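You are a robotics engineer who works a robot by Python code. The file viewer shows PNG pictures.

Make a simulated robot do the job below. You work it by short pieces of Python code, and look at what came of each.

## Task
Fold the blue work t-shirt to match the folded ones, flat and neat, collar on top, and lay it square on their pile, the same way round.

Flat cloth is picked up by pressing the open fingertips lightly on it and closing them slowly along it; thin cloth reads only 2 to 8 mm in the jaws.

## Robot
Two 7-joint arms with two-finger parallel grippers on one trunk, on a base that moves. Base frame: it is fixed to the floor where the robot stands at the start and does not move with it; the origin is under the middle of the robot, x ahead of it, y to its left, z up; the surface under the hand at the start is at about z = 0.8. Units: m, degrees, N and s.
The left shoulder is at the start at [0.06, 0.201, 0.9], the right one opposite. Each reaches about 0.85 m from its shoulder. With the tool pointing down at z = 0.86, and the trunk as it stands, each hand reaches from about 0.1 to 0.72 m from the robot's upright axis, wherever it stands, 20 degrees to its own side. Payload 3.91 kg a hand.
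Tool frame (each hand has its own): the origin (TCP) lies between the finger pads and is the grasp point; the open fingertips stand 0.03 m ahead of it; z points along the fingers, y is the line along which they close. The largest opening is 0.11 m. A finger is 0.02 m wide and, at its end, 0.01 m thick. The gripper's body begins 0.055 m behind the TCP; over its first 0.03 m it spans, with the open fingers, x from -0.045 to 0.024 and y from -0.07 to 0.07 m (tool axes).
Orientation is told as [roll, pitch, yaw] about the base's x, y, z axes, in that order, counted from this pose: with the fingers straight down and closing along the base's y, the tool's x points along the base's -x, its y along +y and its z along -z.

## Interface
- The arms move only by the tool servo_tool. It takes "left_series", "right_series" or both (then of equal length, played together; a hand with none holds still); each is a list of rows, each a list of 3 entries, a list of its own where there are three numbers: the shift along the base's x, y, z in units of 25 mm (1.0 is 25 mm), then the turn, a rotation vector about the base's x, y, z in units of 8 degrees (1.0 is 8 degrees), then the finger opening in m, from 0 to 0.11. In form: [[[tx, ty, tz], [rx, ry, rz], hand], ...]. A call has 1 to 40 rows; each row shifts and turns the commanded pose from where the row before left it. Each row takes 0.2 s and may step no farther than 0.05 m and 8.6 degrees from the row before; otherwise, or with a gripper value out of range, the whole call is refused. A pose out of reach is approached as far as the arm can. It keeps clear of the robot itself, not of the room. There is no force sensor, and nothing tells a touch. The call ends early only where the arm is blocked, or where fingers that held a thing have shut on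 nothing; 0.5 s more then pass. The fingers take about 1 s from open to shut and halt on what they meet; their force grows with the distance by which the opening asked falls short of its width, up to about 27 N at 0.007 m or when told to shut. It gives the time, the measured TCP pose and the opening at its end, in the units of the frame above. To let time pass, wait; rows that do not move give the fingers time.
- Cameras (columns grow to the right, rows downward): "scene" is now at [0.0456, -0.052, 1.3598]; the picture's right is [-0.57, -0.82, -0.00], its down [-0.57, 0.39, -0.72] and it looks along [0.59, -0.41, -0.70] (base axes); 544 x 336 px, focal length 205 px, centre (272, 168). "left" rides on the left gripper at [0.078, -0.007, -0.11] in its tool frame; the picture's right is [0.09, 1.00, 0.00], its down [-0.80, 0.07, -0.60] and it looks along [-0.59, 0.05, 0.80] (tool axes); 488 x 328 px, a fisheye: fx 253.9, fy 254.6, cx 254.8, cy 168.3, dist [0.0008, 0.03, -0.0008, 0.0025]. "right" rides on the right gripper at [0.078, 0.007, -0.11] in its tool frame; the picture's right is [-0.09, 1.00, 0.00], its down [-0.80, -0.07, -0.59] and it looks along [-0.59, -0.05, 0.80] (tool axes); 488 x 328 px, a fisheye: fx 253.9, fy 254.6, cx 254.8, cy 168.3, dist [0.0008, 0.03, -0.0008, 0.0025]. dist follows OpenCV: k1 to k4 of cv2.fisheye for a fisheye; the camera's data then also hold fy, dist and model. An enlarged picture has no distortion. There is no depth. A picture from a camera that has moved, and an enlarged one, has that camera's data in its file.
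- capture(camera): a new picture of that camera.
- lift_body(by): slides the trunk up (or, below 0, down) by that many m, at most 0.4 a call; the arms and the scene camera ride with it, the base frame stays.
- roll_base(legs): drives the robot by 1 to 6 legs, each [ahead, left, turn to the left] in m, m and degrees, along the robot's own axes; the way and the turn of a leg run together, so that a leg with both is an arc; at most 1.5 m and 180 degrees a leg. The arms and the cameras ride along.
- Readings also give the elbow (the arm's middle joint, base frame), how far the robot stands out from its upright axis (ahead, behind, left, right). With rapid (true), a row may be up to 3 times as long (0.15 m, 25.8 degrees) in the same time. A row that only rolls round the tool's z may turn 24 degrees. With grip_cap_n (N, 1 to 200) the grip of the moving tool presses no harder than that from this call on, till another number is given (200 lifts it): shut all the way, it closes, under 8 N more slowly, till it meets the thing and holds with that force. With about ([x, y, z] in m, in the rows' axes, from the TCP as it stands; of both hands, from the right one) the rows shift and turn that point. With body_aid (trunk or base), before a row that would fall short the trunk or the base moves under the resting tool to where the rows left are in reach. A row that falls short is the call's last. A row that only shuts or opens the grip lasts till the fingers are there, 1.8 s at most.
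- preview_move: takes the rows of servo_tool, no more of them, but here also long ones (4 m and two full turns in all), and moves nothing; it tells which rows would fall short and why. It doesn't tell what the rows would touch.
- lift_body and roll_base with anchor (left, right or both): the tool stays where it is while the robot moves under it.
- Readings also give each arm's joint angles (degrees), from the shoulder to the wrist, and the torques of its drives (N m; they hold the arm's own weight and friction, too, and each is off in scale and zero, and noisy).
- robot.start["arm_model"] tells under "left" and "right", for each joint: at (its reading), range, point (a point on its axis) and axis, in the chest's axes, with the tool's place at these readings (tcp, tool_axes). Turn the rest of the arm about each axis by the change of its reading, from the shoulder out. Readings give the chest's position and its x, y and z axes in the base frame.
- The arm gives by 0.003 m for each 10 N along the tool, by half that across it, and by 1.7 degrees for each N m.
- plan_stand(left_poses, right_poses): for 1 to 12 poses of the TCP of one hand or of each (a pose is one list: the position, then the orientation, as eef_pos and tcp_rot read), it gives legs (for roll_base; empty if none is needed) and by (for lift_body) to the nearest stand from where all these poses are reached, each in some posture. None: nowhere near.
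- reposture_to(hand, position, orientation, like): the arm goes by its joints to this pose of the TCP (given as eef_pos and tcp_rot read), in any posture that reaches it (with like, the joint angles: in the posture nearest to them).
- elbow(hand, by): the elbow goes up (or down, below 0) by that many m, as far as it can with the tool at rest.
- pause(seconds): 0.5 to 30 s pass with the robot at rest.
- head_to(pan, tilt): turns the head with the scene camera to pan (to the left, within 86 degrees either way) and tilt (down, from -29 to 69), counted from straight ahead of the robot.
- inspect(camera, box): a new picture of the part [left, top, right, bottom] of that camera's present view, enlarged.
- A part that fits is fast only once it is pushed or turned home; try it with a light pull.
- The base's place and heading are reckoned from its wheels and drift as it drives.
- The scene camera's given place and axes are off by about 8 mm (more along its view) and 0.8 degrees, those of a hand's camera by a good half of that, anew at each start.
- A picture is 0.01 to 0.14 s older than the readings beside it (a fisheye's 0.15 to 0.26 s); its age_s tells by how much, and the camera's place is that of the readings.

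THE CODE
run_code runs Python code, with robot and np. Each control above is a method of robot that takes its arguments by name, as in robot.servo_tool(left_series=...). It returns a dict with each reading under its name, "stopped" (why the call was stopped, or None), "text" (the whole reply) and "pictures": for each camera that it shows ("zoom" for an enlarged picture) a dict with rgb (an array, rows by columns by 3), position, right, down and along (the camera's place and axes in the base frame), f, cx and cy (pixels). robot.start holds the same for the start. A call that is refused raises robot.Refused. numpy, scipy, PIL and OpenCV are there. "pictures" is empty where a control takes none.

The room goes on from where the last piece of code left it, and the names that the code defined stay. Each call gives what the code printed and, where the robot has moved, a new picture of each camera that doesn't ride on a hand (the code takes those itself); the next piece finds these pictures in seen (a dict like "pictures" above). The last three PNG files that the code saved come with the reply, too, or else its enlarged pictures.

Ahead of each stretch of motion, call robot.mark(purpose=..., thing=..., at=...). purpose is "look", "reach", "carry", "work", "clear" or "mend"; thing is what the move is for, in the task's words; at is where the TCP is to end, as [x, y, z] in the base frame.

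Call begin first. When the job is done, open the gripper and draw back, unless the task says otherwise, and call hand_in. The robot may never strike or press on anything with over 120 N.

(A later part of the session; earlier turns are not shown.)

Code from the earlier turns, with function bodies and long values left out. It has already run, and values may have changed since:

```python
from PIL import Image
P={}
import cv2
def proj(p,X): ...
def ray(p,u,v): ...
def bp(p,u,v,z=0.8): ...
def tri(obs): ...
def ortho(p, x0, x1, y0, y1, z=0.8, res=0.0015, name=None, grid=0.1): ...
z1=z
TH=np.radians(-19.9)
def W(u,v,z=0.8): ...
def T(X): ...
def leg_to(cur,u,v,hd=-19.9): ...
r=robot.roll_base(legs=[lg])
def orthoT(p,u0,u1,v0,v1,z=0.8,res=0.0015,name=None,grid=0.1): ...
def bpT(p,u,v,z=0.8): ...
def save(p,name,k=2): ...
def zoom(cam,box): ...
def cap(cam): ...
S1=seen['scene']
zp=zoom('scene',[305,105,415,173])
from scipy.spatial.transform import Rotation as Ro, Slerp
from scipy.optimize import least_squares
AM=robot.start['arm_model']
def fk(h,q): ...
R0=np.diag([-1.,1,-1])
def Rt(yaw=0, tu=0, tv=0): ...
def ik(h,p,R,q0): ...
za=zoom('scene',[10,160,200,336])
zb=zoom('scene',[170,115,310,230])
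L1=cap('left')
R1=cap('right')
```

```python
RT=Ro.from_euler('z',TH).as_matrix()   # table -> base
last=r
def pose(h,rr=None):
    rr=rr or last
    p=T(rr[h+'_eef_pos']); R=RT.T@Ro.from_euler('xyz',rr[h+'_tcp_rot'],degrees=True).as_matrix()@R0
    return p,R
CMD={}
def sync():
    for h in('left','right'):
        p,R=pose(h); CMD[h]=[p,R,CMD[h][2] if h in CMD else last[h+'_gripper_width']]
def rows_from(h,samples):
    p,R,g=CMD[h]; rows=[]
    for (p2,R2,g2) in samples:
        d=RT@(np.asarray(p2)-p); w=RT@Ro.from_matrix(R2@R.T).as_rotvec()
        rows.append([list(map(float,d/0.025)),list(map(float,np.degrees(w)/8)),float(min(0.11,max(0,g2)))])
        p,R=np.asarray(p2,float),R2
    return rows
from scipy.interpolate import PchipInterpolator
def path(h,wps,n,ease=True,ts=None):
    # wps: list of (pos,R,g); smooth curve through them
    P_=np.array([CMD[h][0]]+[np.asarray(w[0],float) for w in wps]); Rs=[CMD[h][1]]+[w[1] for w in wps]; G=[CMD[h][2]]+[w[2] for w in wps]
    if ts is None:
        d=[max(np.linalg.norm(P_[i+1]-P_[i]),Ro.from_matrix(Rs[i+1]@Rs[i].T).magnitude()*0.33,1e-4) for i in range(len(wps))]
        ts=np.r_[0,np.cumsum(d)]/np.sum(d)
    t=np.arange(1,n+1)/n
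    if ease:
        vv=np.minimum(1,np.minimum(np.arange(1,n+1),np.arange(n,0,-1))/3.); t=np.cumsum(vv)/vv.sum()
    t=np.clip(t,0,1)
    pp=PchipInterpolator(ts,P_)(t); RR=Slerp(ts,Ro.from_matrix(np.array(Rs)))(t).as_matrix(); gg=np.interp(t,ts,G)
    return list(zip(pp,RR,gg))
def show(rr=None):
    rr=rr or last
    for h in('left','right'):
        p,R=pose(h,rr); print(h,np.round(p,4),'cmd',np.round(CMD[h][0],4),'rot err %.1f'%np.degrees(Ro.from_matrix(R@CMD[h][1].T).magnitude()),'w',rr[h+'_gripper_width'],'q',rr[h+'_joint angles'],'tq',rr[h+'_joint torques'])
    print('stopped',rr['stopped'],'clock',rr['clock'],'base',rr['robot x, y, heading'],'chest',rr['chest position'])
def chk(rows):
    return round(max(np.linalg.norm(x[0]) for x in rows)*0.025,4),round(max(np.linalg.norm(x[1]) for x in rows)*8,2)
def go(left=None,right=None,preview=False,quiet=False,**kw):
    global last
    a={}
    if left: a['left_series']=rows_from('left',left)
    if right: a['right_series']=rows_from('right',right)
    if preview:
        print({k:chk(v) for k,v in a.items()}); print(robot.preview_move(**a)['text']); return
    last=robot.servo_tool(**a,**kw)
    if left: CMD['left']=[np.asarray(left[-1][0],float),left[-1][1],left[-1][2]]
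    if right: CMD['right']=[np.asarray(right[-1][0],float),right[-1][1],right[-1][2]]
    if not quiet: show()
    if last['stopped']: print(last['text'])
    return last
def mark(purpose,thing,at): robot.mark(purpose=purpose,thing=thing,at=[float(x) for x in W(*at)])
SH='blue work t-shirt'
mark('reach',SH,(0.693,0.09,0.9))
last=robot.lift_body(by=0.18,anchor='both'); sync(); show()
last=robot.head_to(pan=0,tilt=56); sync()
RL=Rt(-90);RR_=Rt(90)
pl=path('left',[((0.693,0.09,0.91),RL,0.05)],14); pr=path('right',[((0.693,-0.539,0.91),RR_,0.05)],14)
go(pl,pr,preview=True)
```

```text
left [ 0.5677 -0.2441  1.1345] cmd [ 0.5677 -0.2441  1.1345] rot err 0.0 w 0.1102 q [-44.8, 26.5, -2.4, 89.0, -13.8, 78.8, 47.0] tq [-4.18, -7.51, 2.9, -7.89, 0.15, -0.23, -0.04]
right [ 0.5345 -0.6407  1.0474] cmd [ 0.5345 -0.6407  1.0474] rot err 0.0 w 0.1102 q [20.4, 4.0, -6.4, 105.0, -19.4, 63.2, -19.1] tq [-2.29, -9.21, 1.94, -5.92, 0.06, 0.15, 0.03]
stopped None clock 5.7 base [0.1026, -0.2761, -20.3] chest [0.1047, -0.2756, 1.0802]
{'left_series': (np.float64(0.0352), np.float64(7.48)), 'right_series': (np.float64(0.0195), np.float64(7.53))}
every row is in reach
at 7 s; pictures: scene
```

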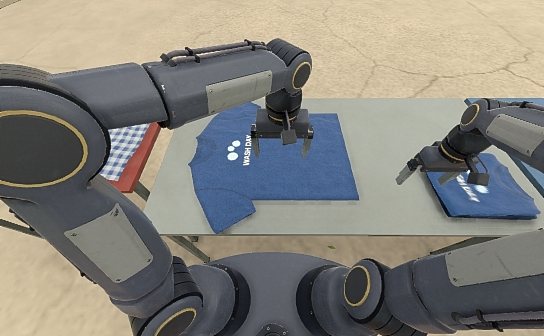

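```python
S2=seen['scene']
go(pl,pr)
L2=cap('left');R2=cap('right')
save(L2,'l.png');save(R2,'r.png')
a=orthoT(L2,0.5,0.95,-0.1,0.25,z=0.803,res=0.0007,name='o1.png',grid=0.05)
b=orthoT(R2,0.5,0.95,-0.7,-0.35,z=0.803,res=0.0007,name='o2.png',grid=0.05)
def side(names,out):
    ims=[Image.open(n) for n in names]; w=sum(i.width for i in ims);h=max(i.height for i in ims); o=Image.new('RGB',(w,h));x=0
    for i in ims: o.paste(i,(x,0));x+=i.width
    o.save(out)
side(['l.png','r.png'],'lr.png');side(['o1.png','o2.png'],'oo.png')
import os
for n in ['l.png','r.png','o1.png','o2.png']: os.remove(n)
```

```text
left [0.6922 0.0912 0.9117] cmd [0.693 0.09  0.91 ] rot err 0.2 w 0.049 q [14.2, 37.0, 2.6, 91.7, -27.8, 50.2, -83.9] tq [-6.47, -10.37, 4.0, -6.08, 0.1, -0.16, -0.09]
right [ 0.6917 -0.5385  0.9107] cmd [ 0.693 -0.539  0.91 ] rot err 0.2 w 0.049 q [17.9, 37.9, 8.7, 91.1, -32.4, 51.7, -81.0] tq [-4.47, -15.0, 2.96, -4.61, 0.0, 0.05, 0.03]
stopped None clock 11.6 base [0.1026, -0.2761, -20.3] chest [0.106, -0.275, 1.0802]
at 12 s; pictures: scene, lr.png, oo.png
```

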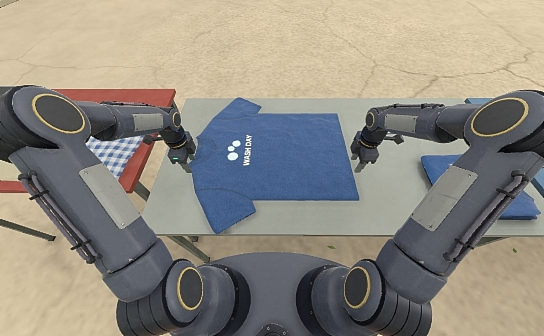

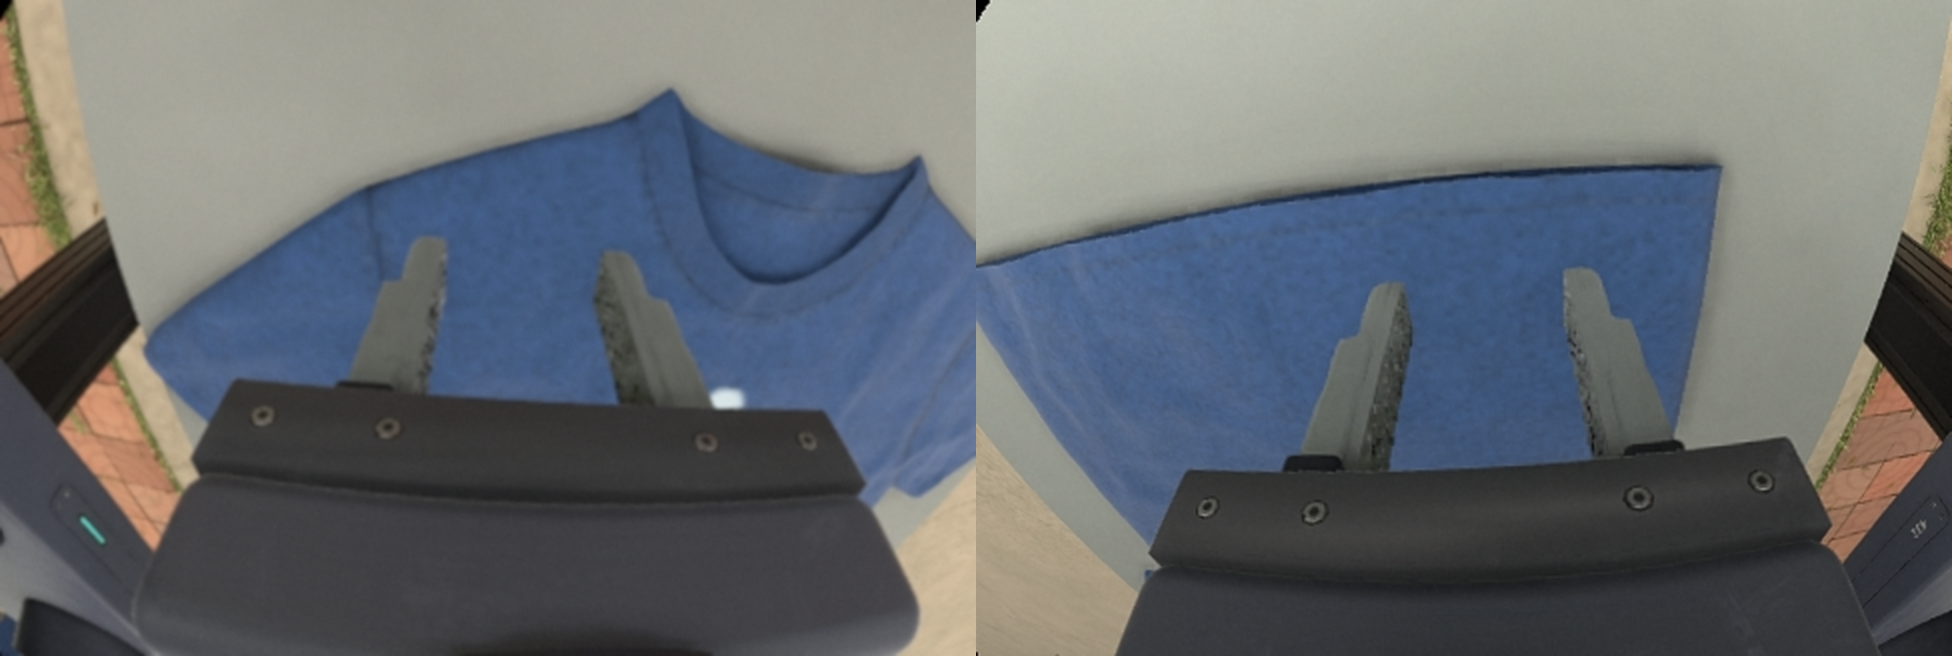

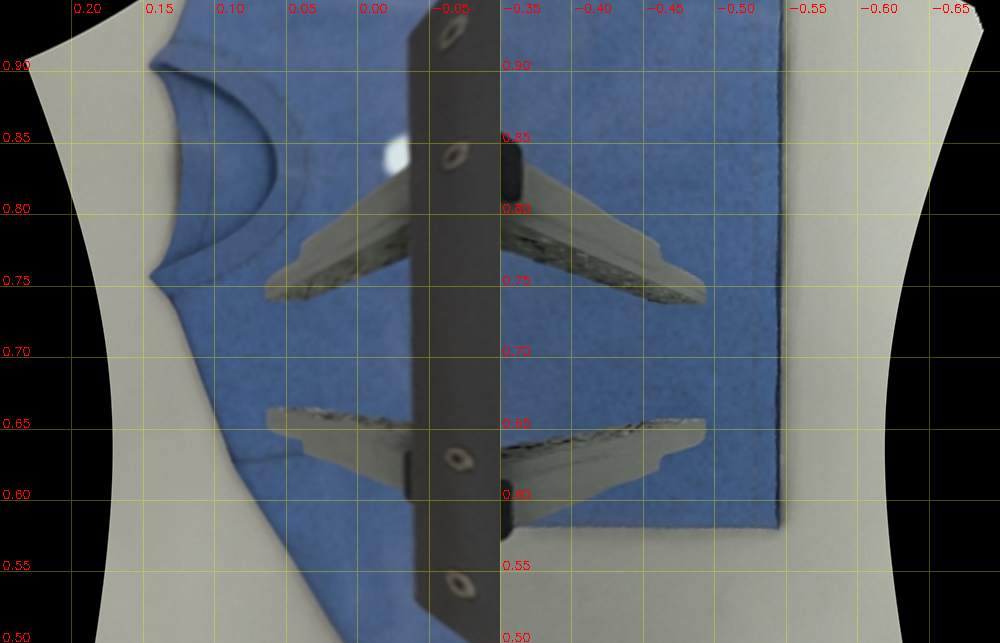

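```python
def toolpts(h,pts,rr=None):
    rr=rr or last
    R=Ro.from_euler('xyz',rr[h+'_tcp_rot'],degrees=True).as_matrix()@R0
    return np.array(rr[h+'_eef_pos'])+np.asarray(pts)@R.T
def crop(p,c,hw=22,k=8,marks=()):
    im=p['rgb']; M=np.array([[k,0,-(c[0]-hw)*k+k/2],[0,k,-(c[1]-hw)*k+k/2]],float)
    o=cv2.warpAffine(im,M,(2*hw*k,2*hw*k),flags=cv2.INTER_CUBIC)
    for m in marks: cv2.circle(o,(int((m[0]-c[0]+hw)*k),int((m[1]-c[1]+hw)*k)),3,(255,0,0),-1)
    return o
r2=last
ZL=zoom('left',[185,100,345,200]);ZR=zoom('right',[180,110,340,210])
print({k:v for k,v in ZL.items() if k!='rgb'},ZL['rgb'].shape)
for h,zz in(('left',ZL),('right',ZR)):
    w=last[h+'_gripper_width']/2
    pts=[[x,s*(w+t),0.03] for x in(-0.01,0.01) for s in(-1,1) for t in(0,0.01)]
    uv=proj(zz,toolpts(h,pts)); im=cv2.resize(zz['rgb'],None,fx=2,fy=2,interpolation=cv2.INTER_CUBIC)
    for q in uv: cv2.circle(im,(int(q[0]*2),int(q[1]*2)),3,(255,0,0),-1)
    Image.fromarray(im).save(h+'z.png');print(np.round(uv*2))
S3=seen['scene']
zs=zoom('scene',[150,90,400,244]);save(zs,'zs.png')
```

```text
{'position': array([ 0.7021, -0.0742,  1.0211]), 'right': array([ 9.675e-01, -2.531e-01,  4.000e-04]), 'down': array([-0.2035, -0.7769,  0.5959]), 'along': array([-0.1504, -0.5766, -0.8031]), 'f': 729.0, 'cx': 210.5, 'cy': 300.8, 'age_s': 0.215} (488, 488, 3)
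[[191. 477.]
 [102. 471.]
 [624. 510.]
 [711. 517.]
 [190. 313.]
 [ 93. 305.]
 [657. 351.]
 [750. 359.]]
[[242. 443.]
 [155. 450.]
 [676. 410.]
 [766. 403.]
 [209. 284.]
 [116. 291.]
 [676. 246.]
 [773. 238.]]
at 12 s; pictures: leftz.png, rightz.png, zs.png
```

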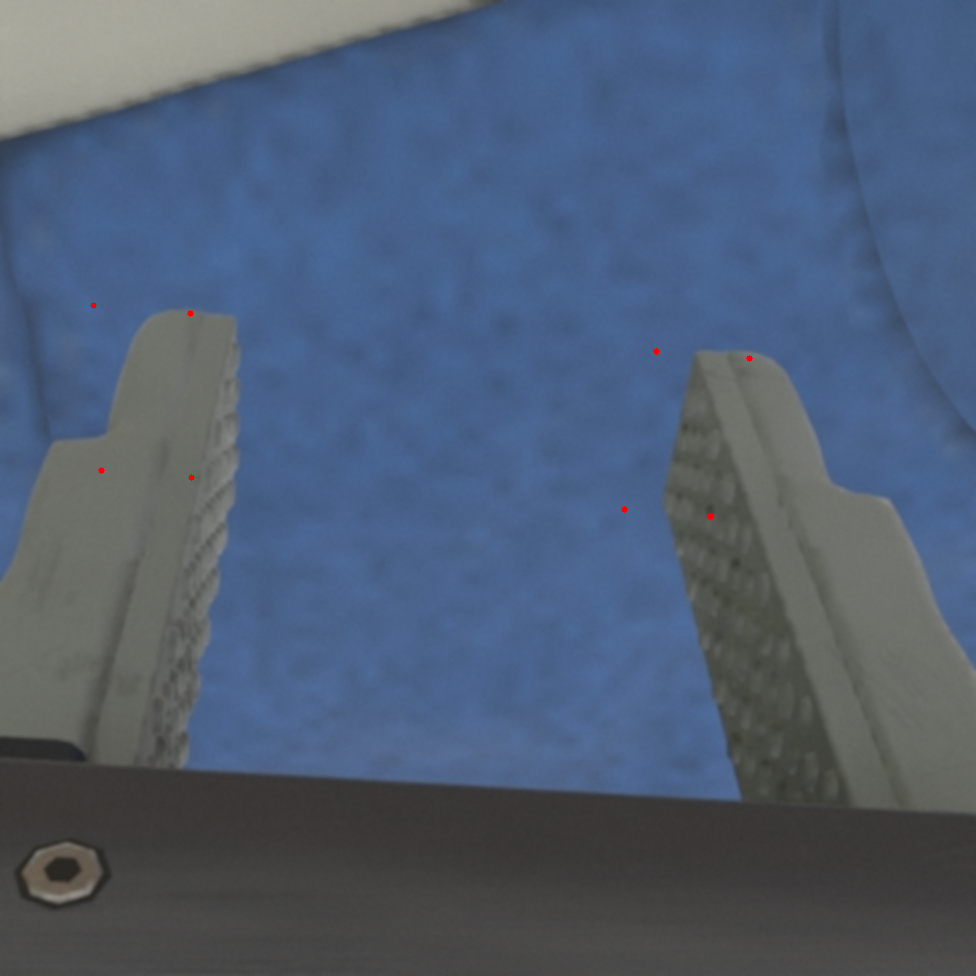

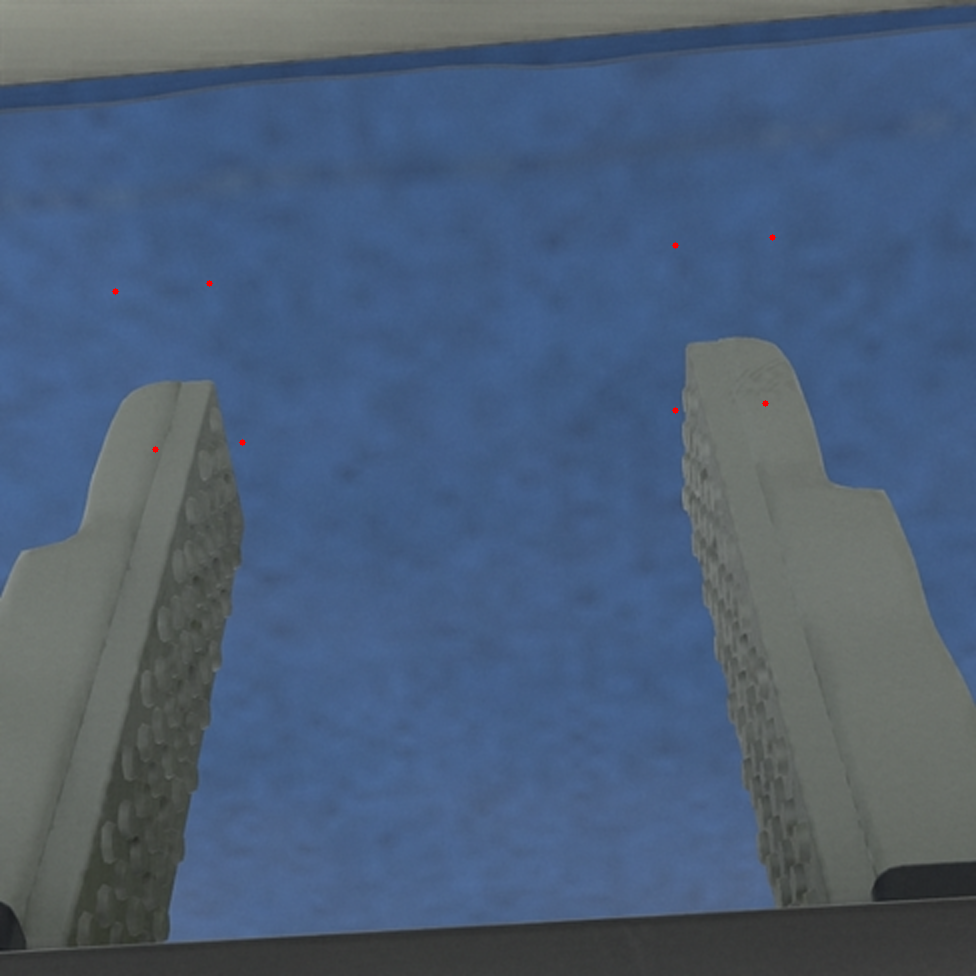

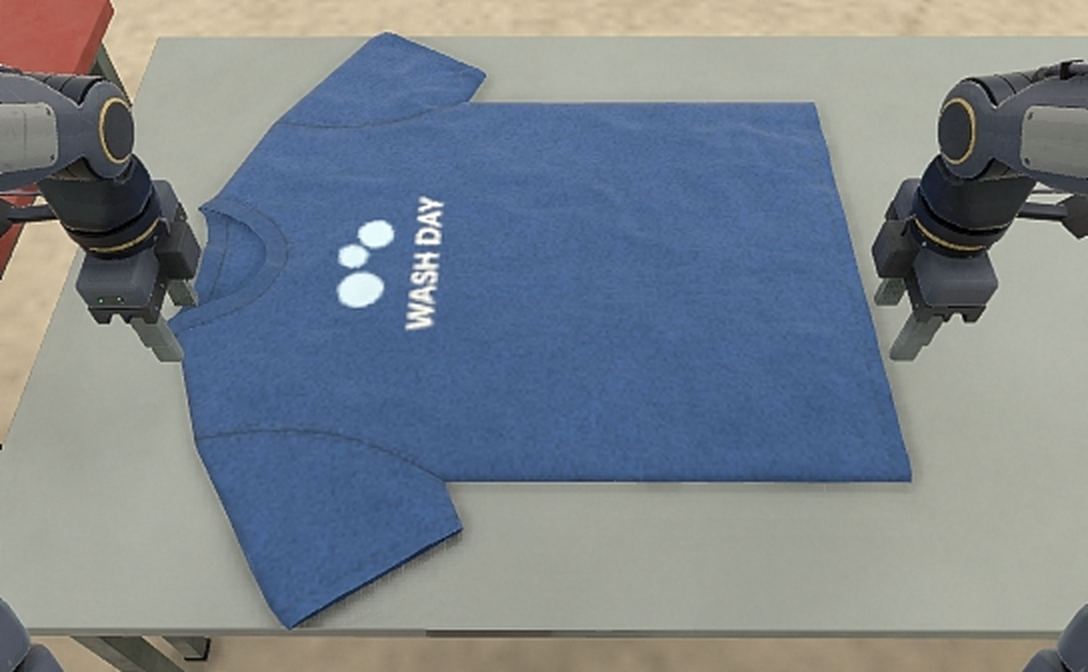

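```python
def axes(p): return np.array([p['right'],p['down'],p['along']]).T
def corr(p,x,ref=None):
    A=axes(ref or p); Rm=A@Ro.from_rotvec(x[3:]).as_matrix()@A.T
    q=dict(p); q['position']=np.asarray(p['position'])+A@x[:3]
    for k in('right','down','along'): q[k]=Rm@np.asarray(p[k])
    return q
def fromo(p,c,rw,u1,v1,res,z=0.8): return tuple(2*(proj(p,W(u1-rw*res,v1-c*res,z))+0.5))
l1=lambda c,rw: fromo(L1,c,rw,1.0,0.35,0.0011)
PIC={'s0':(P['scene'],'scene',None,0),'z1':(z1,'scene',None,0),'l0':(P['left'],'left',None,0),'r0':(P['right'],'right',None,0),
 'za':(za,'scene',None,1),'zb':(zb,'scene',None,1),'zs':(zs,'scene',None,1),'L1':(L1,'left',None,1),'R1':(R1,'right',None,1),'L2':(L2,'left',None,1),'R2':(R2,'right',None,1),
 'ZL':(ZL,'left',L2,1),'ZR':(ZR,'right',R2,1)}
OB={'hemN':{'s0':(724,319),'r0':(161,212),'za':(1080,139),'zb':(796,475),'R1':(630,189),'R2':(744,166),'zs':(911,481),'L1':l1(824,378)},
'hemF':{'zb':(446,89),'zs':(814,102)},
'colN':{'za':(91,438),'L2':(671,89),'zs':(168,321),'L1':l1(194,226)},
'colF':{'z1':(272,241),'za':(123,264),'L2':(920,156),'zs':(199,207)},
'shN':{'z1':(346,467),'za':(187,578),'L2':(367,187),'zs':(196,438)},
'cLowN':{'z1':(725,488),'r0':(629,259),'l0':(200,177),'za':(645,446),'zs':(463,530),'L1':l1(466,420)},
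'cTopN':{'z1':(541,634),'r0':(808,215),'l0':(340,140),'zs':(289,629),'L1':l1(345,495)},
'big':{'z1':(508,282),'za':(408,249),'zs':(360,289),'L1':l1(361,188)},
'med':{'z1':(508,230),'za':(413,179),'zs':(376,234),'L1':l1(369,120)},
'small':{'z1':(487,253),'za':(387,217),'zs':(353,256),'L1':l1(349,148)},
'tabNL':{'s0':(288,466),'l0':(615,249)},
}
w=0.0245
KN=[('ZL',toolpts('left',[[0.0095,-w,0.03]],r2)[0],(236,317)),('ZL',toolpts('left',[[0.0095,w,0.03]],r2)[0],(696,351)),
    ('ZR',toolpts('right',[[0.0095,-w,0.03]],r2)[0],(213,381)),('ZR',toolpts('right',[[0.0095,w,0.03]],r2)[0],(687,344)),
    ('zs',toolpts('left',[[0,-w-0.008,0.029]],r2)[0],(171,359)),('zs',toolpts('right',[[0,w+0.008,0.029]],r2)[0],(903,359))]
names=list(OB); CI={'scene':0,'left':6,'right':12}
def cp(k,x):
    p,c,ref,st=PIC[k]; q=corr(p,x[CI[c]:CI[c]+6],ref)
    if st==0:
        Rm=Ro.from_euler('z',x[20]).as_matrix(); q['position']=Rm@q['position']+[x[18],x[19],0]
        for kk in('right','down','along'): q[kk]=Rm@q[kk]
    return q
def res(x,pr=False):
    C={k:cp(k,x) for k in PIC}; out=[]
    for i,n in enumerate(names):
        X=x[21+3*i:24+3*i]
        for k,uv in OB[n].items():
            e=(proj(C[k],X)-np.array(uv)/2); out+=list(e/0.8)
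            if pr and np.linalg.norm(e)>1.2: print(n,k,np.round(e,1))
    for k,X,uv in KN:
        e=(proj(C[k],X)-np.array(uv)/2); out+=list(e/(2.5 if k!='zs' else 1.0))
        if pr: print('tip',k,np.round(e,1))
    zz=x[23::3]; out+=list((zz-zz.mean())/0.003)
    sg=np.r_[[0.007]*3,[0.011]*3,[0.005]*3,[0.008]*3,[0.005]*3,[0.008]*3,0.006,0.006,0.008]
    return np.r_[out,x[:21]/sg]
x0=np.r_[np.zeros(21),np.concatenate([bp(PIC[list(OB[n])[0]][0],*(np.array(list(OB[n].values())[0])/2)) for n in names])]
sol=least_squares(res,x0,loss='soft_l1',x_scale=0.01);X_=sol.x;res(X_,True)
for c in CI: print(c,np.round(X_[CI[c]:CI[c]+3]*1000,1),np.round(np.degrees(X_[CI[c]+3:CI[c]+6]),2))
print(X_[18:21])
for i,n in enumerate(names): print(n,np.round(T(X_[21+3*i:24+3*i]),4))
CAL={c:X_[CI[c]:CI[c]+6] for c in CI}
```

```text
hemN s0 [1.2 0.4]
shN za [-0.7 -1.3]
shN zs [0.4 2.3]
tip ZL [1.1 0.2]
tip ZL [-2.7 -0.3]
tip ZR [1.3 0.1]
tip ZR [-2.3  0.1]
tip zs [-0.2 -0.6]
tip zs [ 0.2 -0.6]
scene [-3.9  0.8 -1.4] [ 0.39 -0.19 -0.16]
left [-6.   1.1 -4. ] [0.05 0.46 0.54]
right [-0.9 -9.8  0.4] [0.04 0.1  0.1 ]
[ 0.00030843 -0.00259851 -0.00264746]
hemN [ 0.5818 -0.5541  0.8008]
hemF [ 1.0786 -0.5589  0.7998]
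colN [0.7567 0.1454 0.799 ]
colF [0.9133 0.1453 0.798 ]
shN [0.6217 0.0864 0.7994]
cLowN [ 0.5379 -0.1603  0.7998]
cTopN [ 0.4532 -0.024   0.7991]
big [ 0.796  -0.0446  0.8025]
med [ 0.872  -0.0534  0.8012]
small [ 0.8404 -0.0323  0.8022]
tabNL [0.45   0.2602 0.8011]
at 12 s; pictures: none, as the robot has not moved
```

```python
def cap(cam):
    p=robot.capture(camera=cam)['pictures'][cam]; return corr(p,CAL[cam])
def zoom(cam,box):
    ref=robot.capture(camera=cam)['pictures'][cam] if cam!='scene' else None
    return corr(robot.inspect(camera=cam,box=box)['pictures']['zoom'],CAL[cam],ref)
def jac(h,q):
    p,R,pts=fk(h,q); J=np.zeros((3,7))
    for i in range(7):
        q2=np.array(q,float);q2[i]+=0.01; J[:,i]=(fk(h,q2)[0]-p)/np.radians(0.01)
    return J
def dF(h,ra,rb):
    J=jac(h,rb[h+'_joint angles']); dt=np.array(rb[h+'_joint torques'])-np.array(ra[h+'_joint torques'])
    return np.round(-np.linalg.lstsq(J.T,dt,rcond=None)[0],1)
mark('reach',SH,(0.698,0.095,0.829))
ra=go(path('left',[((0.698,0.095,0.837),RL,0.05)],6),path('right',[((0.693,-0.537,0.837),RR_,0.05)],6))
rb=go(path('left',[((0.698,0.095,0.831),RL,0.05)],2),path('right',[((0.693,-0.537,0.831),RR_,0.05)],2))
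print([dF(h,ra,rb) for h in('left','right')])
def hands(name='lr.png',boxL=[165,80,365,220],boxR=[165,90,365,230]):
    a=zoom('left',boxL);b=zoom('right',boxR)
    Image.fromarray(np.hstack([cv2.resize(x['rgb'],None,fx=1.5,fy=1.5,interpolation=cv2.INTER_CUBIC) for x in(a,b)])).save(name); return a,b
hands();
```

```text
left [0.6967 0.0959 0.8384] cmd [0.698 0.095 0.837] rot err 0.2 w 0.049 q [16.3, 46.2, 0.6, 90.3, -30.2, 41.7, -83.0] tq [-6.17, -10.85, 3.21, -5.46, 0.04, -0.25, -0.04]
right [ 0.6913 -0.5357  0.8379] cmd [ 0.693 -0.537  0.837] rot err 0.1 w 0.049 q [18.5, 46.3, 5.7, 91.4, -35.9, 42.7, -78.3] tq [-4.51, -15.44, 2.57, -4.01, 0.0, 0.0, -0.03]
stopped None clock 13.1 base [0.1026, -0.2761, -20.3] chest [0.1062, -0.275, 1.0802]
left [0.6973 0.0959 0.8327] cmd [0.698 0.095 0.831] rot err 0.3 w 0.049 q [16.4, 47.0, 0.5, 90.0, -30.3, 41.1, -82.9] tq [-5.94, -10.38, 3.12, -4.45, 0.09, -0.12, -0.07]
right [ 0.692  -0.5358  0.833 ] cmd [ 0.693 -0.537  0.831] rot err 0.1 w 0.049 q [18.6, 47.1, 5.5, 91.1, -36.0, 42.2, -78.2] tq [-4.67, -15.09, 2.45, -3.59, -0.06, -0.14, 0.03]
stopped None clock 14.0 base [0.1026, -0.2761, -20.3] chest [0.1059, -0.2749, 1.0803]
[array([1.8, 0.5, 0.2]), array([ 0.3, -0.4,  0.6])]
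at 14 s; pictures: scene, lr.png
```

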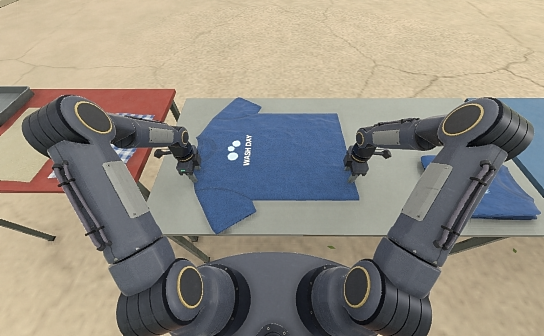

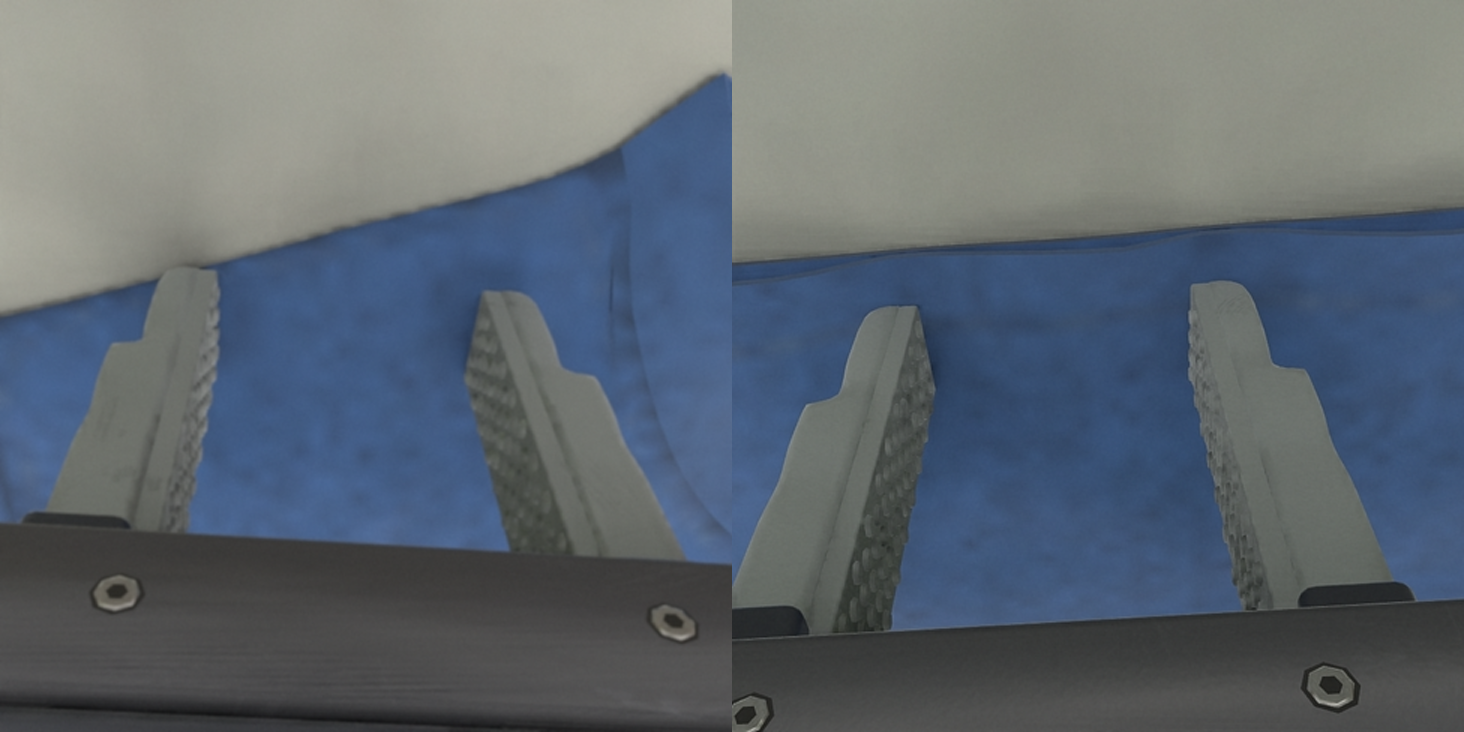

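```python
rc=go(path('left',[((0.698,0.0945,0.828),RL,0.05)],1),path('right',[((0.693,-0.537,0.828),RR_,0.05)],1))
print([dF(h,ra,rc) for h in('left','right')])
hands();
```

```text
left [0.6973 0.0957 0.8323] cmd [0.698  0.0945 0.828 ] rot err 0.3 w 0.049 q [16.4, 47.1, 0.5, 90.0, -30.4, 41.0, -82.8] tq [-6.49, -8.94, 2.6, -3.27, 0.13, -0.19, 0.01]
right [ 0.6916 -0.5357  0.8325] cmd [ 0.693 -0.537  0.828] rot err 0.2 w 0.049 q [18.6, 47.2, 5.5, 91.1, -36.1, 42.1, -78.1] tq [-4.15, -12.63, 1.6, -2.86, -0.07, -0.13, 0.09]
stopped None clock 14.4 base [0.1026, -0.2761, -20.3] chest [0.1055, -0.2747, 1.0805]
[array([2.8, 1.7, 2.5]), array([-0.2, -0.4,  6.4])]
at 15 s; pictures: scene, lr.png
```

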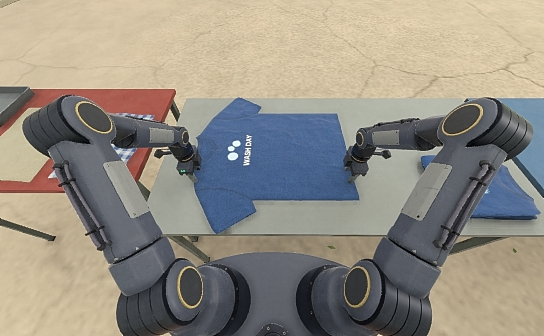

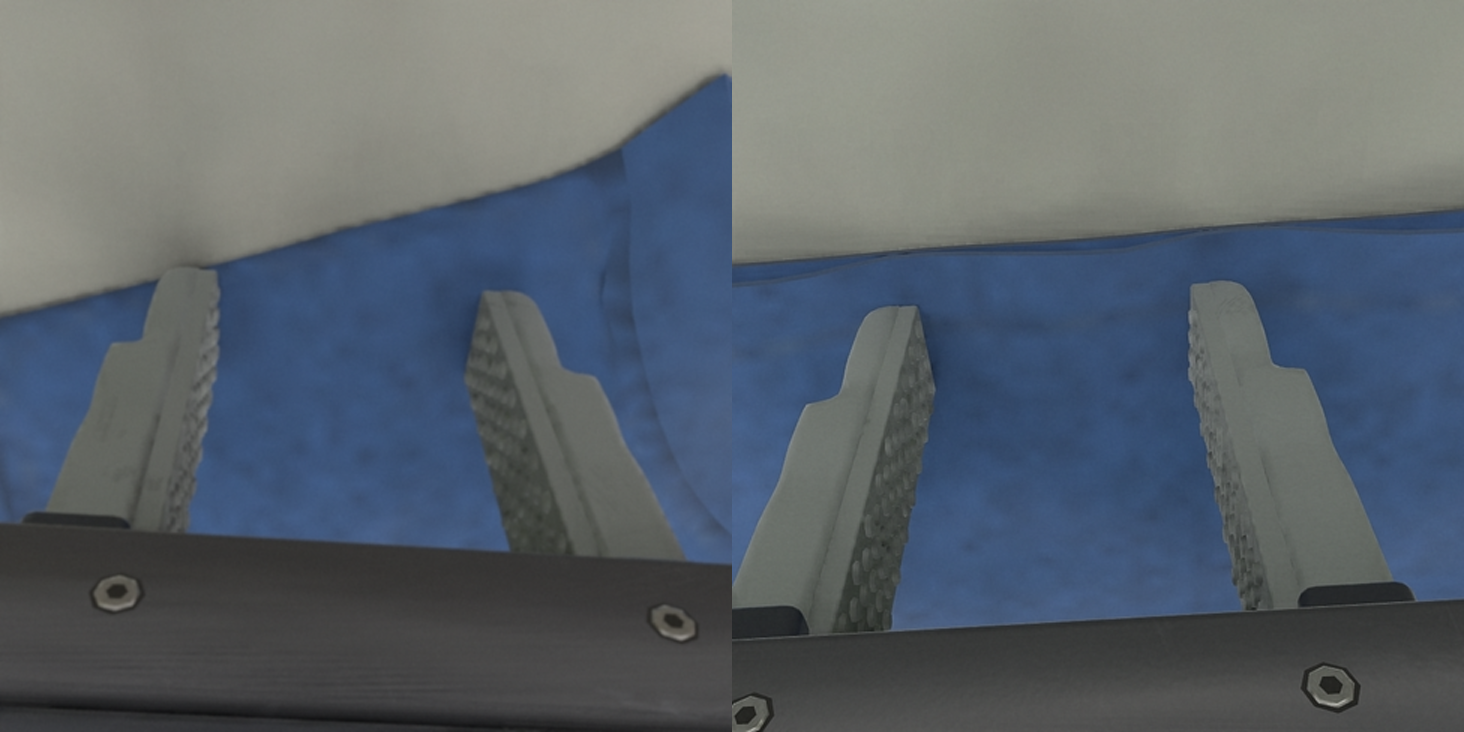

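```python
def grip(hs,gs,**kw):
    a={h:[(CMD[h][0],CMD[h][1],g) for g in gs] for h in hs}
    return go(**a,**kw)
mark('work',SH,(0.698,0.095,0.83))
grip(['left','right'],list(np.linspace(0.045,0,10))+[0])
hands();
```

```text
left [0.6976 0.0947 0.8324] cmd [0.698  0.0945 0.828 ] rot err 0.3 w 0.0043 q [16.3, 47.1, 0.6, 90.0, -30.4, 41.1, -82.9] tq [-4.53, -9.01, 2.67, -2.75, 0.05, -0.04, -0.06]
right [ 0.6926 -0.5355  0.8325] cmd [ 0.693 -0.537  0.828] rot err 0.2 w 0.0043 q [18.5, 47.3, 5.4, 90.8, -36.1, 42.3, -78.1] tq [-3.5, -12.65, 1.18, -1.68, -0.03, 0.04, 0.04]
stopped None clock 19.2 base [0.1026, -0.2761, -20.2] chest [0.1055, -0.2747, 1.0803]
at 19 s; pictures: scene, lr.png
```

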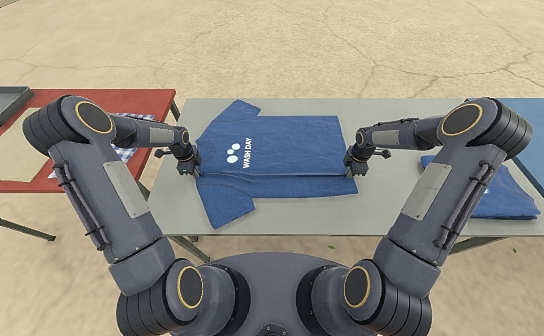

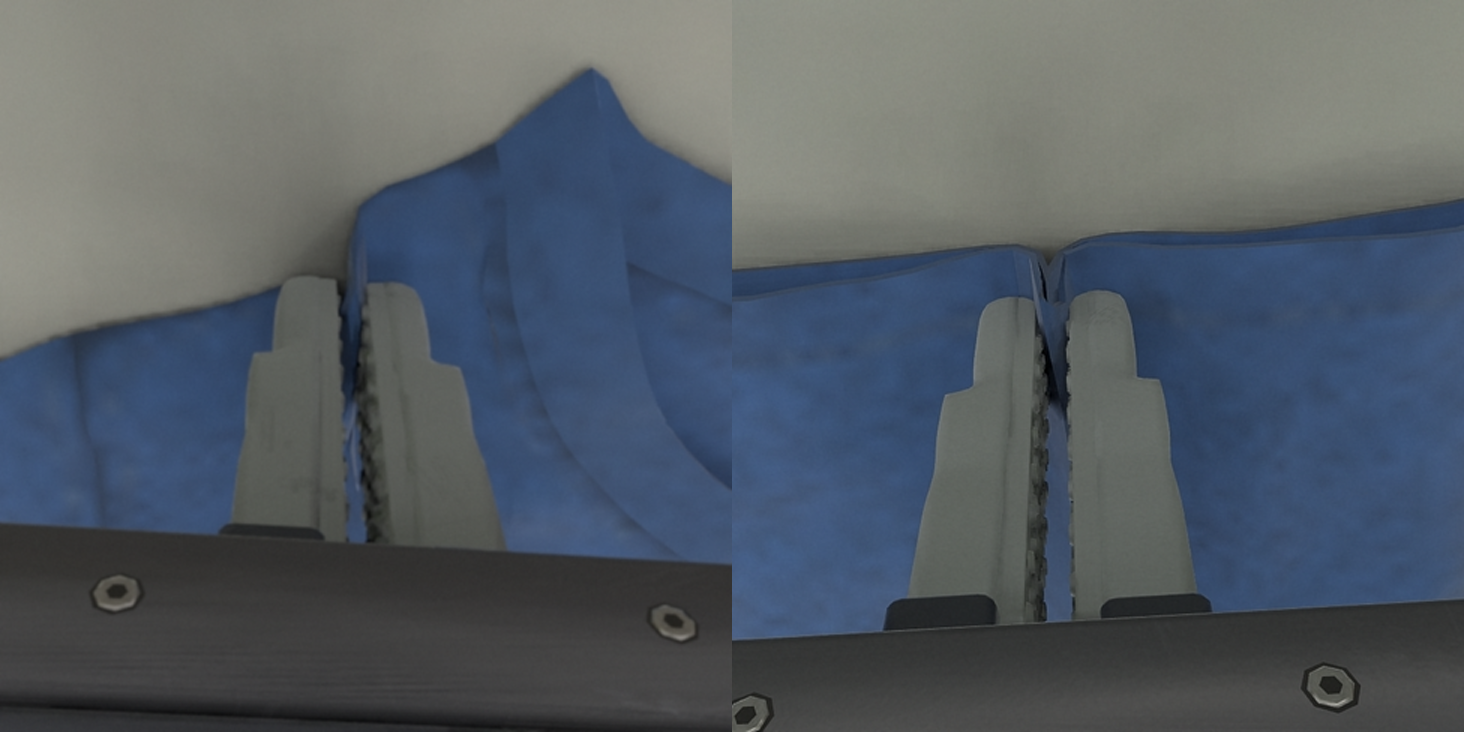

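```python
L3=cap('left');R3=cap('right')
save(L3,'l.png');save(R3,'r.png');side(['l.png','r.png'],'lr.png');os.remove('l.png');os.remove('r.png')
S=cap('scene');print(T(S['position']))
zc=zoom('scene',[170,210,374,336]);save(zc,'zc.png')
for z in(0.8,0.9,1.0,1.05): print(z,bpT(S,272,252,z))
# chest front edge from two trunk-fixed views cannot be triangulated; use the hand cameras
for p,uv in((L2,(20,375)),(L2,(105,490)),(L2,(150,565)),(R2,(975,505)),(R2,(900,570))):
    d=T(ray(corr(p,CAL['left' if p is L2 else 'right']),uv[0]/2,uv[1]/2));o=T(p['position']);print(np.round(o+d*(-0.225-o[1])/d[1],3))
```

```text
[ 0.2390174  -0.21868568  1.52333225]
0.8 [ 0.3936 -0.218   0.8   ]
0.9 [ 0.3723 -0.2181  0.9   ]
1.0 [ 0.3509 -0.2182  1.    ]
1.05 [ 0.3402 -0.2183  1.05  ]
[ 0.045 -0.225  0.648]
[ 0.311 -0.225  0.791]
[ 0.404 -0.225  0.858]
[ 0.245 -0.225  0.835]
[ 0.374 -0.225  0.877]
at 19 s; pictures: lr.png, zc.png
```

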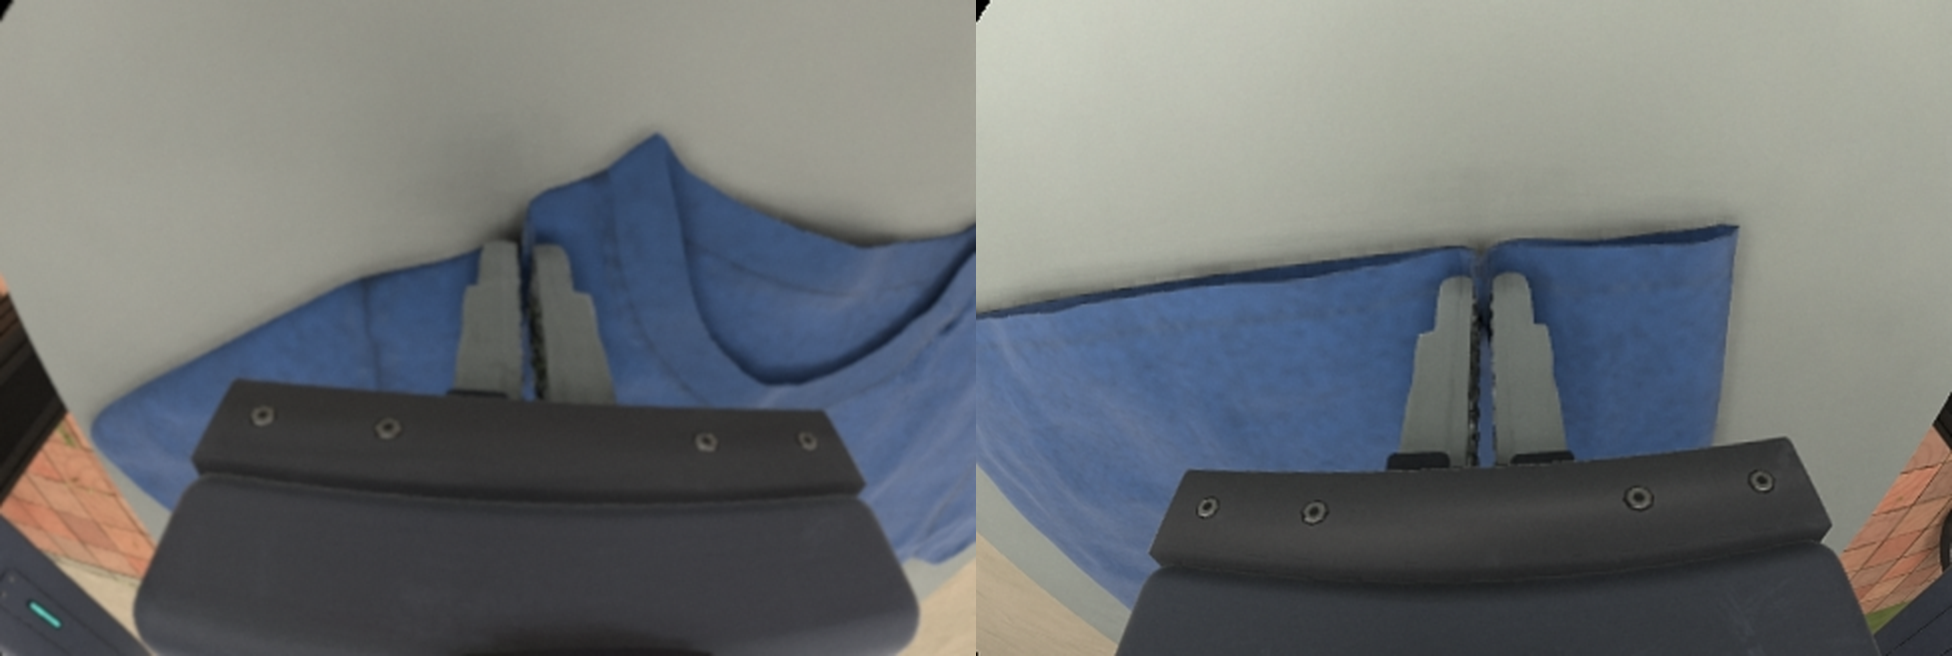

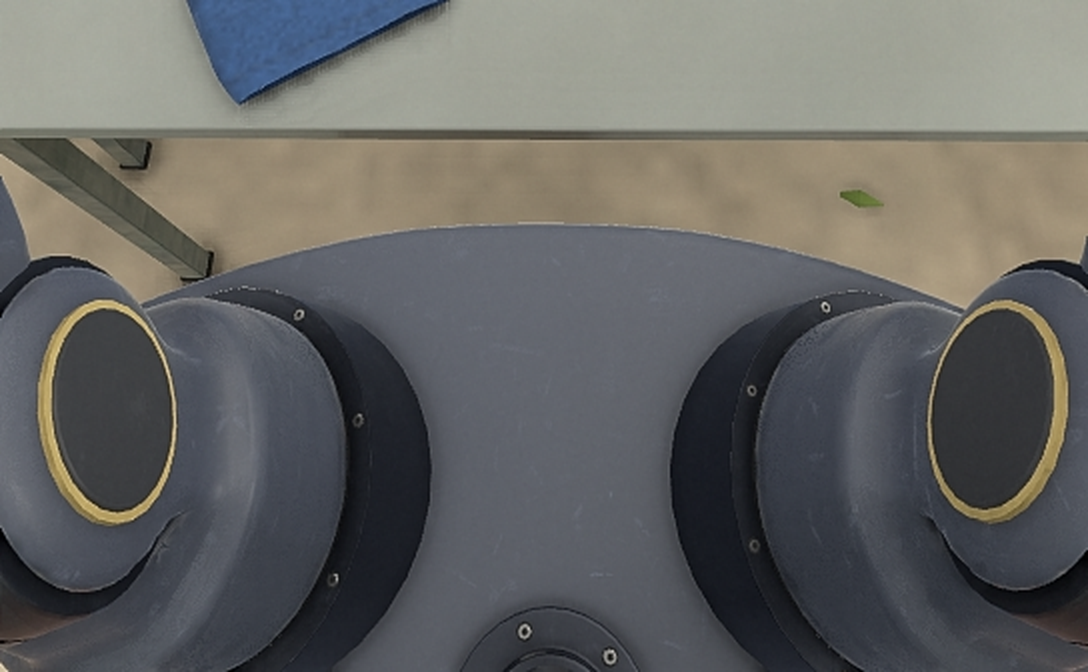

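```python
def both(wps,n,vl,vr,ul=0.0025,ur=-0.0025,g=0,ts=None):
    a=path('left',[((u+ul,vl,z),Rt(-90,t),g) for u,z,t in wps],n,ts=ts)
    b=path('right',[((u+ur,vr,z),Rt(90,t),g) for u,z,t in wps],n,ts=ts)
    return a,b
a,b=both([(0.695,0.90,0),(0.68,1.1,0),(0.59,1.31,10),(0.48,1.365,16)],24,0.098,-0.541)
go(a,b,preview=True)
mark('work',SH,(0.48,0.098,1.365))
go(a,b)
def wide(name='lr.png'):
    a=cap('left');b=cap('right')
    Image.fromarray(np.hstack([cv2.resize(x['rgb'],None,fx=2,fy=2,interpolation=cv2.INTER_CUBIC) for x in(a,b)])).save(name); return a,b
L4,R4=wide()
```

```text
{'left_series': (np.float64(0.0308), np.float64(1.38)), 'right_series': (np.float64(0.0308), np.float64(1.38))}
every row is in reach
left [0.4808 0.099  1.3664] cmd [0.4825 0.098  1.365 ] rot err 0.4 w 0.004 q [2.4, -14.8, 11.3, 71.6, -19.5, 108.4, -92.3] tq [-0.09, -1.38, 3.08, -7.84, -0.06, -0.51, -0.02]
right [ 0.4762 -0.5396  1.3658] cmd [ 0.4775 -0.541   1.365 ] rot err 0.4 w 0.0043 q [7.1, -15.3, 15.2, 72.3, -18.0, 107.9, -93.0] tq [0.19, -2.07, 1.68, -6.29, -0.32, -0.34, 0.02]
stopped None clock 24.6 base [0.1026, -0.2761, -20.3] chest [0.1043, -0.2743, 1.0802]
at 25 s; pictures: scene, lr.png
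```

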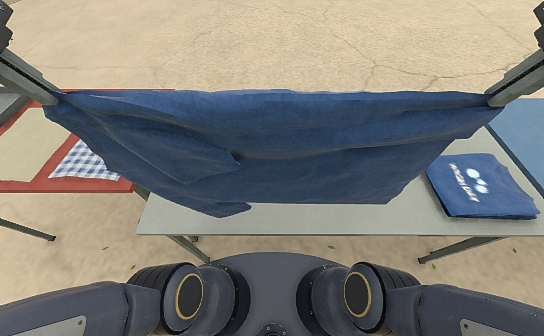

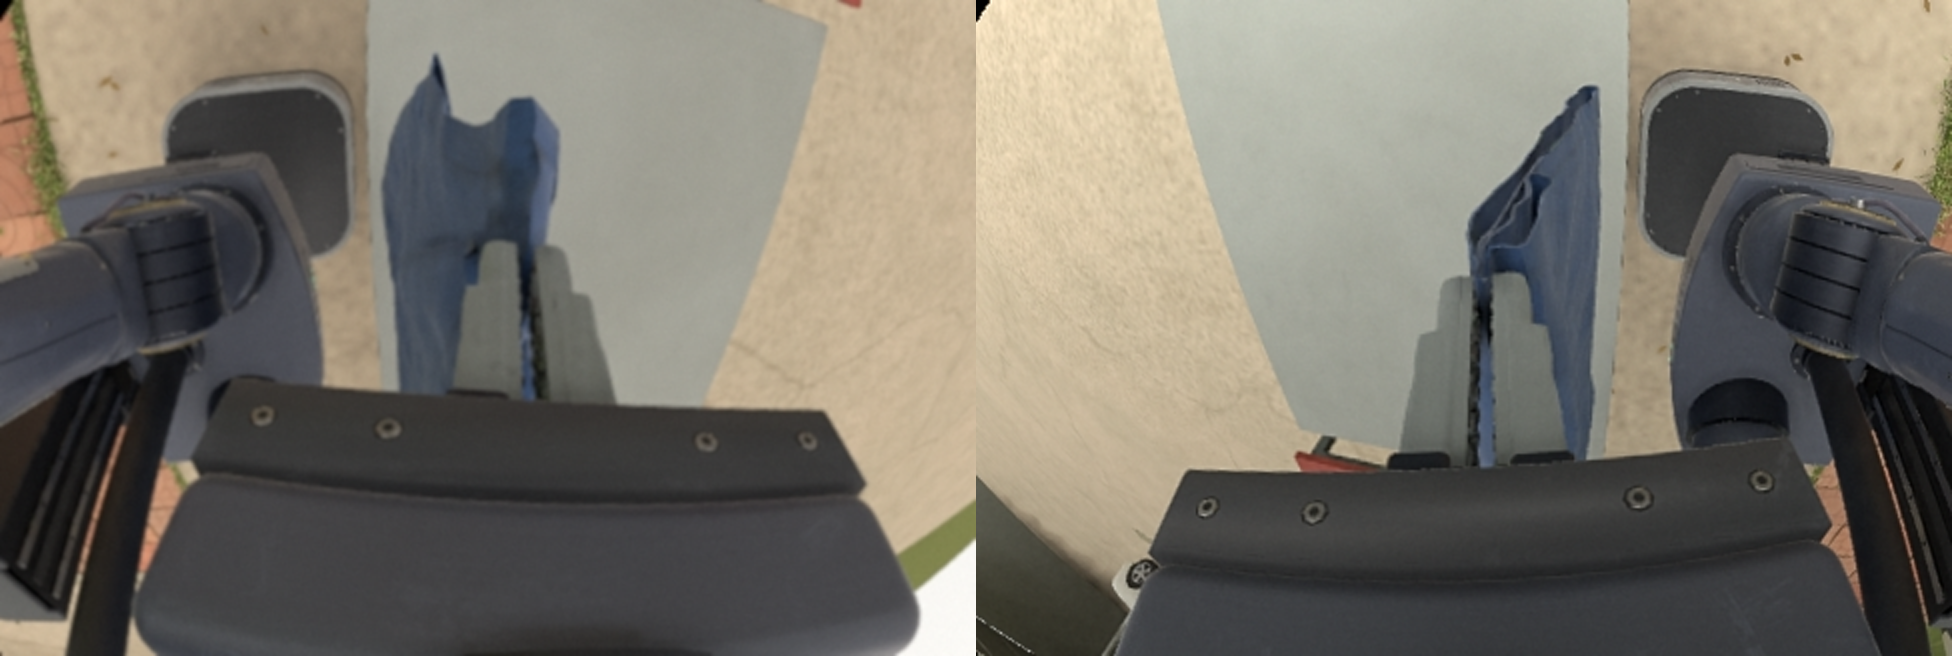

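```python
S=cap('scene')
X,e=tri([(S,272,252),(L4,322/2,370/2),(R4,697/2,375/2)]);print('chest',T(X),e)
for p,uv in((L4,(322,370)),(R4,(697,375))):
    for z in(0.85,0.9,0.95,1.0): print(bpT(p,uv[0]/2,uv[1]/2,z))
for uv in[(62,94),(160,91),(272,90),(380,93),(488,95),(390,204),(220,217),(251,208),(245,162),(185,184)]:
    d=T(ray(S,*uv));o=T(S['position']);print(uv,np.round(o+d*(0.487-o[0])/d[0],3))
za_=zoom('scene',[30,70,290,230]);save(za_,'za.png')
zb_=zoom('scene',[260,70,520,230]);save(zb_,'zb.png')
```

```text
chest [ 0.36879947 -0.22004075  0.98386055] [array([ 0.7, -6.6]), array([-3.9, -1.4]), array([ 2.6, -0.8])]
[ 0.361  -0.3368  0.85  ]
[ 0.3672 -0.2954  0.9   ]
[ 0.3734 -0.2539  0.95  ]
[ 0.3796 -0.2125  1.    ]
[ 0.3561 -0.103   0.85  ]
[ 0.363  -0.1456  0.9   ]
[ 0.3699 -0.1881  0.95  ]
[ 0.3769 -0.2307  1.    ]
(62, 94) [0.487 0.078 1.344]
(160, 91) [ 0.487 -0.063  1.349]
(272, 90) [ 0.487 -0.219  1.35 ]
(380, 93) [ 0.487 -0.371  1.345]
(488, 95) [ 0.487 -0.526  1.341]
(390, 204) [ 0.487 -0.561  0.973]
(220, 217) [ 0.487 -0.046  0.872]
(251, 208) [ 0.487 -0.155  0.945]
(245, 162) [ 0.487 -0.163  1.181]
(185, 184) [ 0.487 -0.007  1.09 ]
at 27 s; pictures: za.png, zb.png
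```

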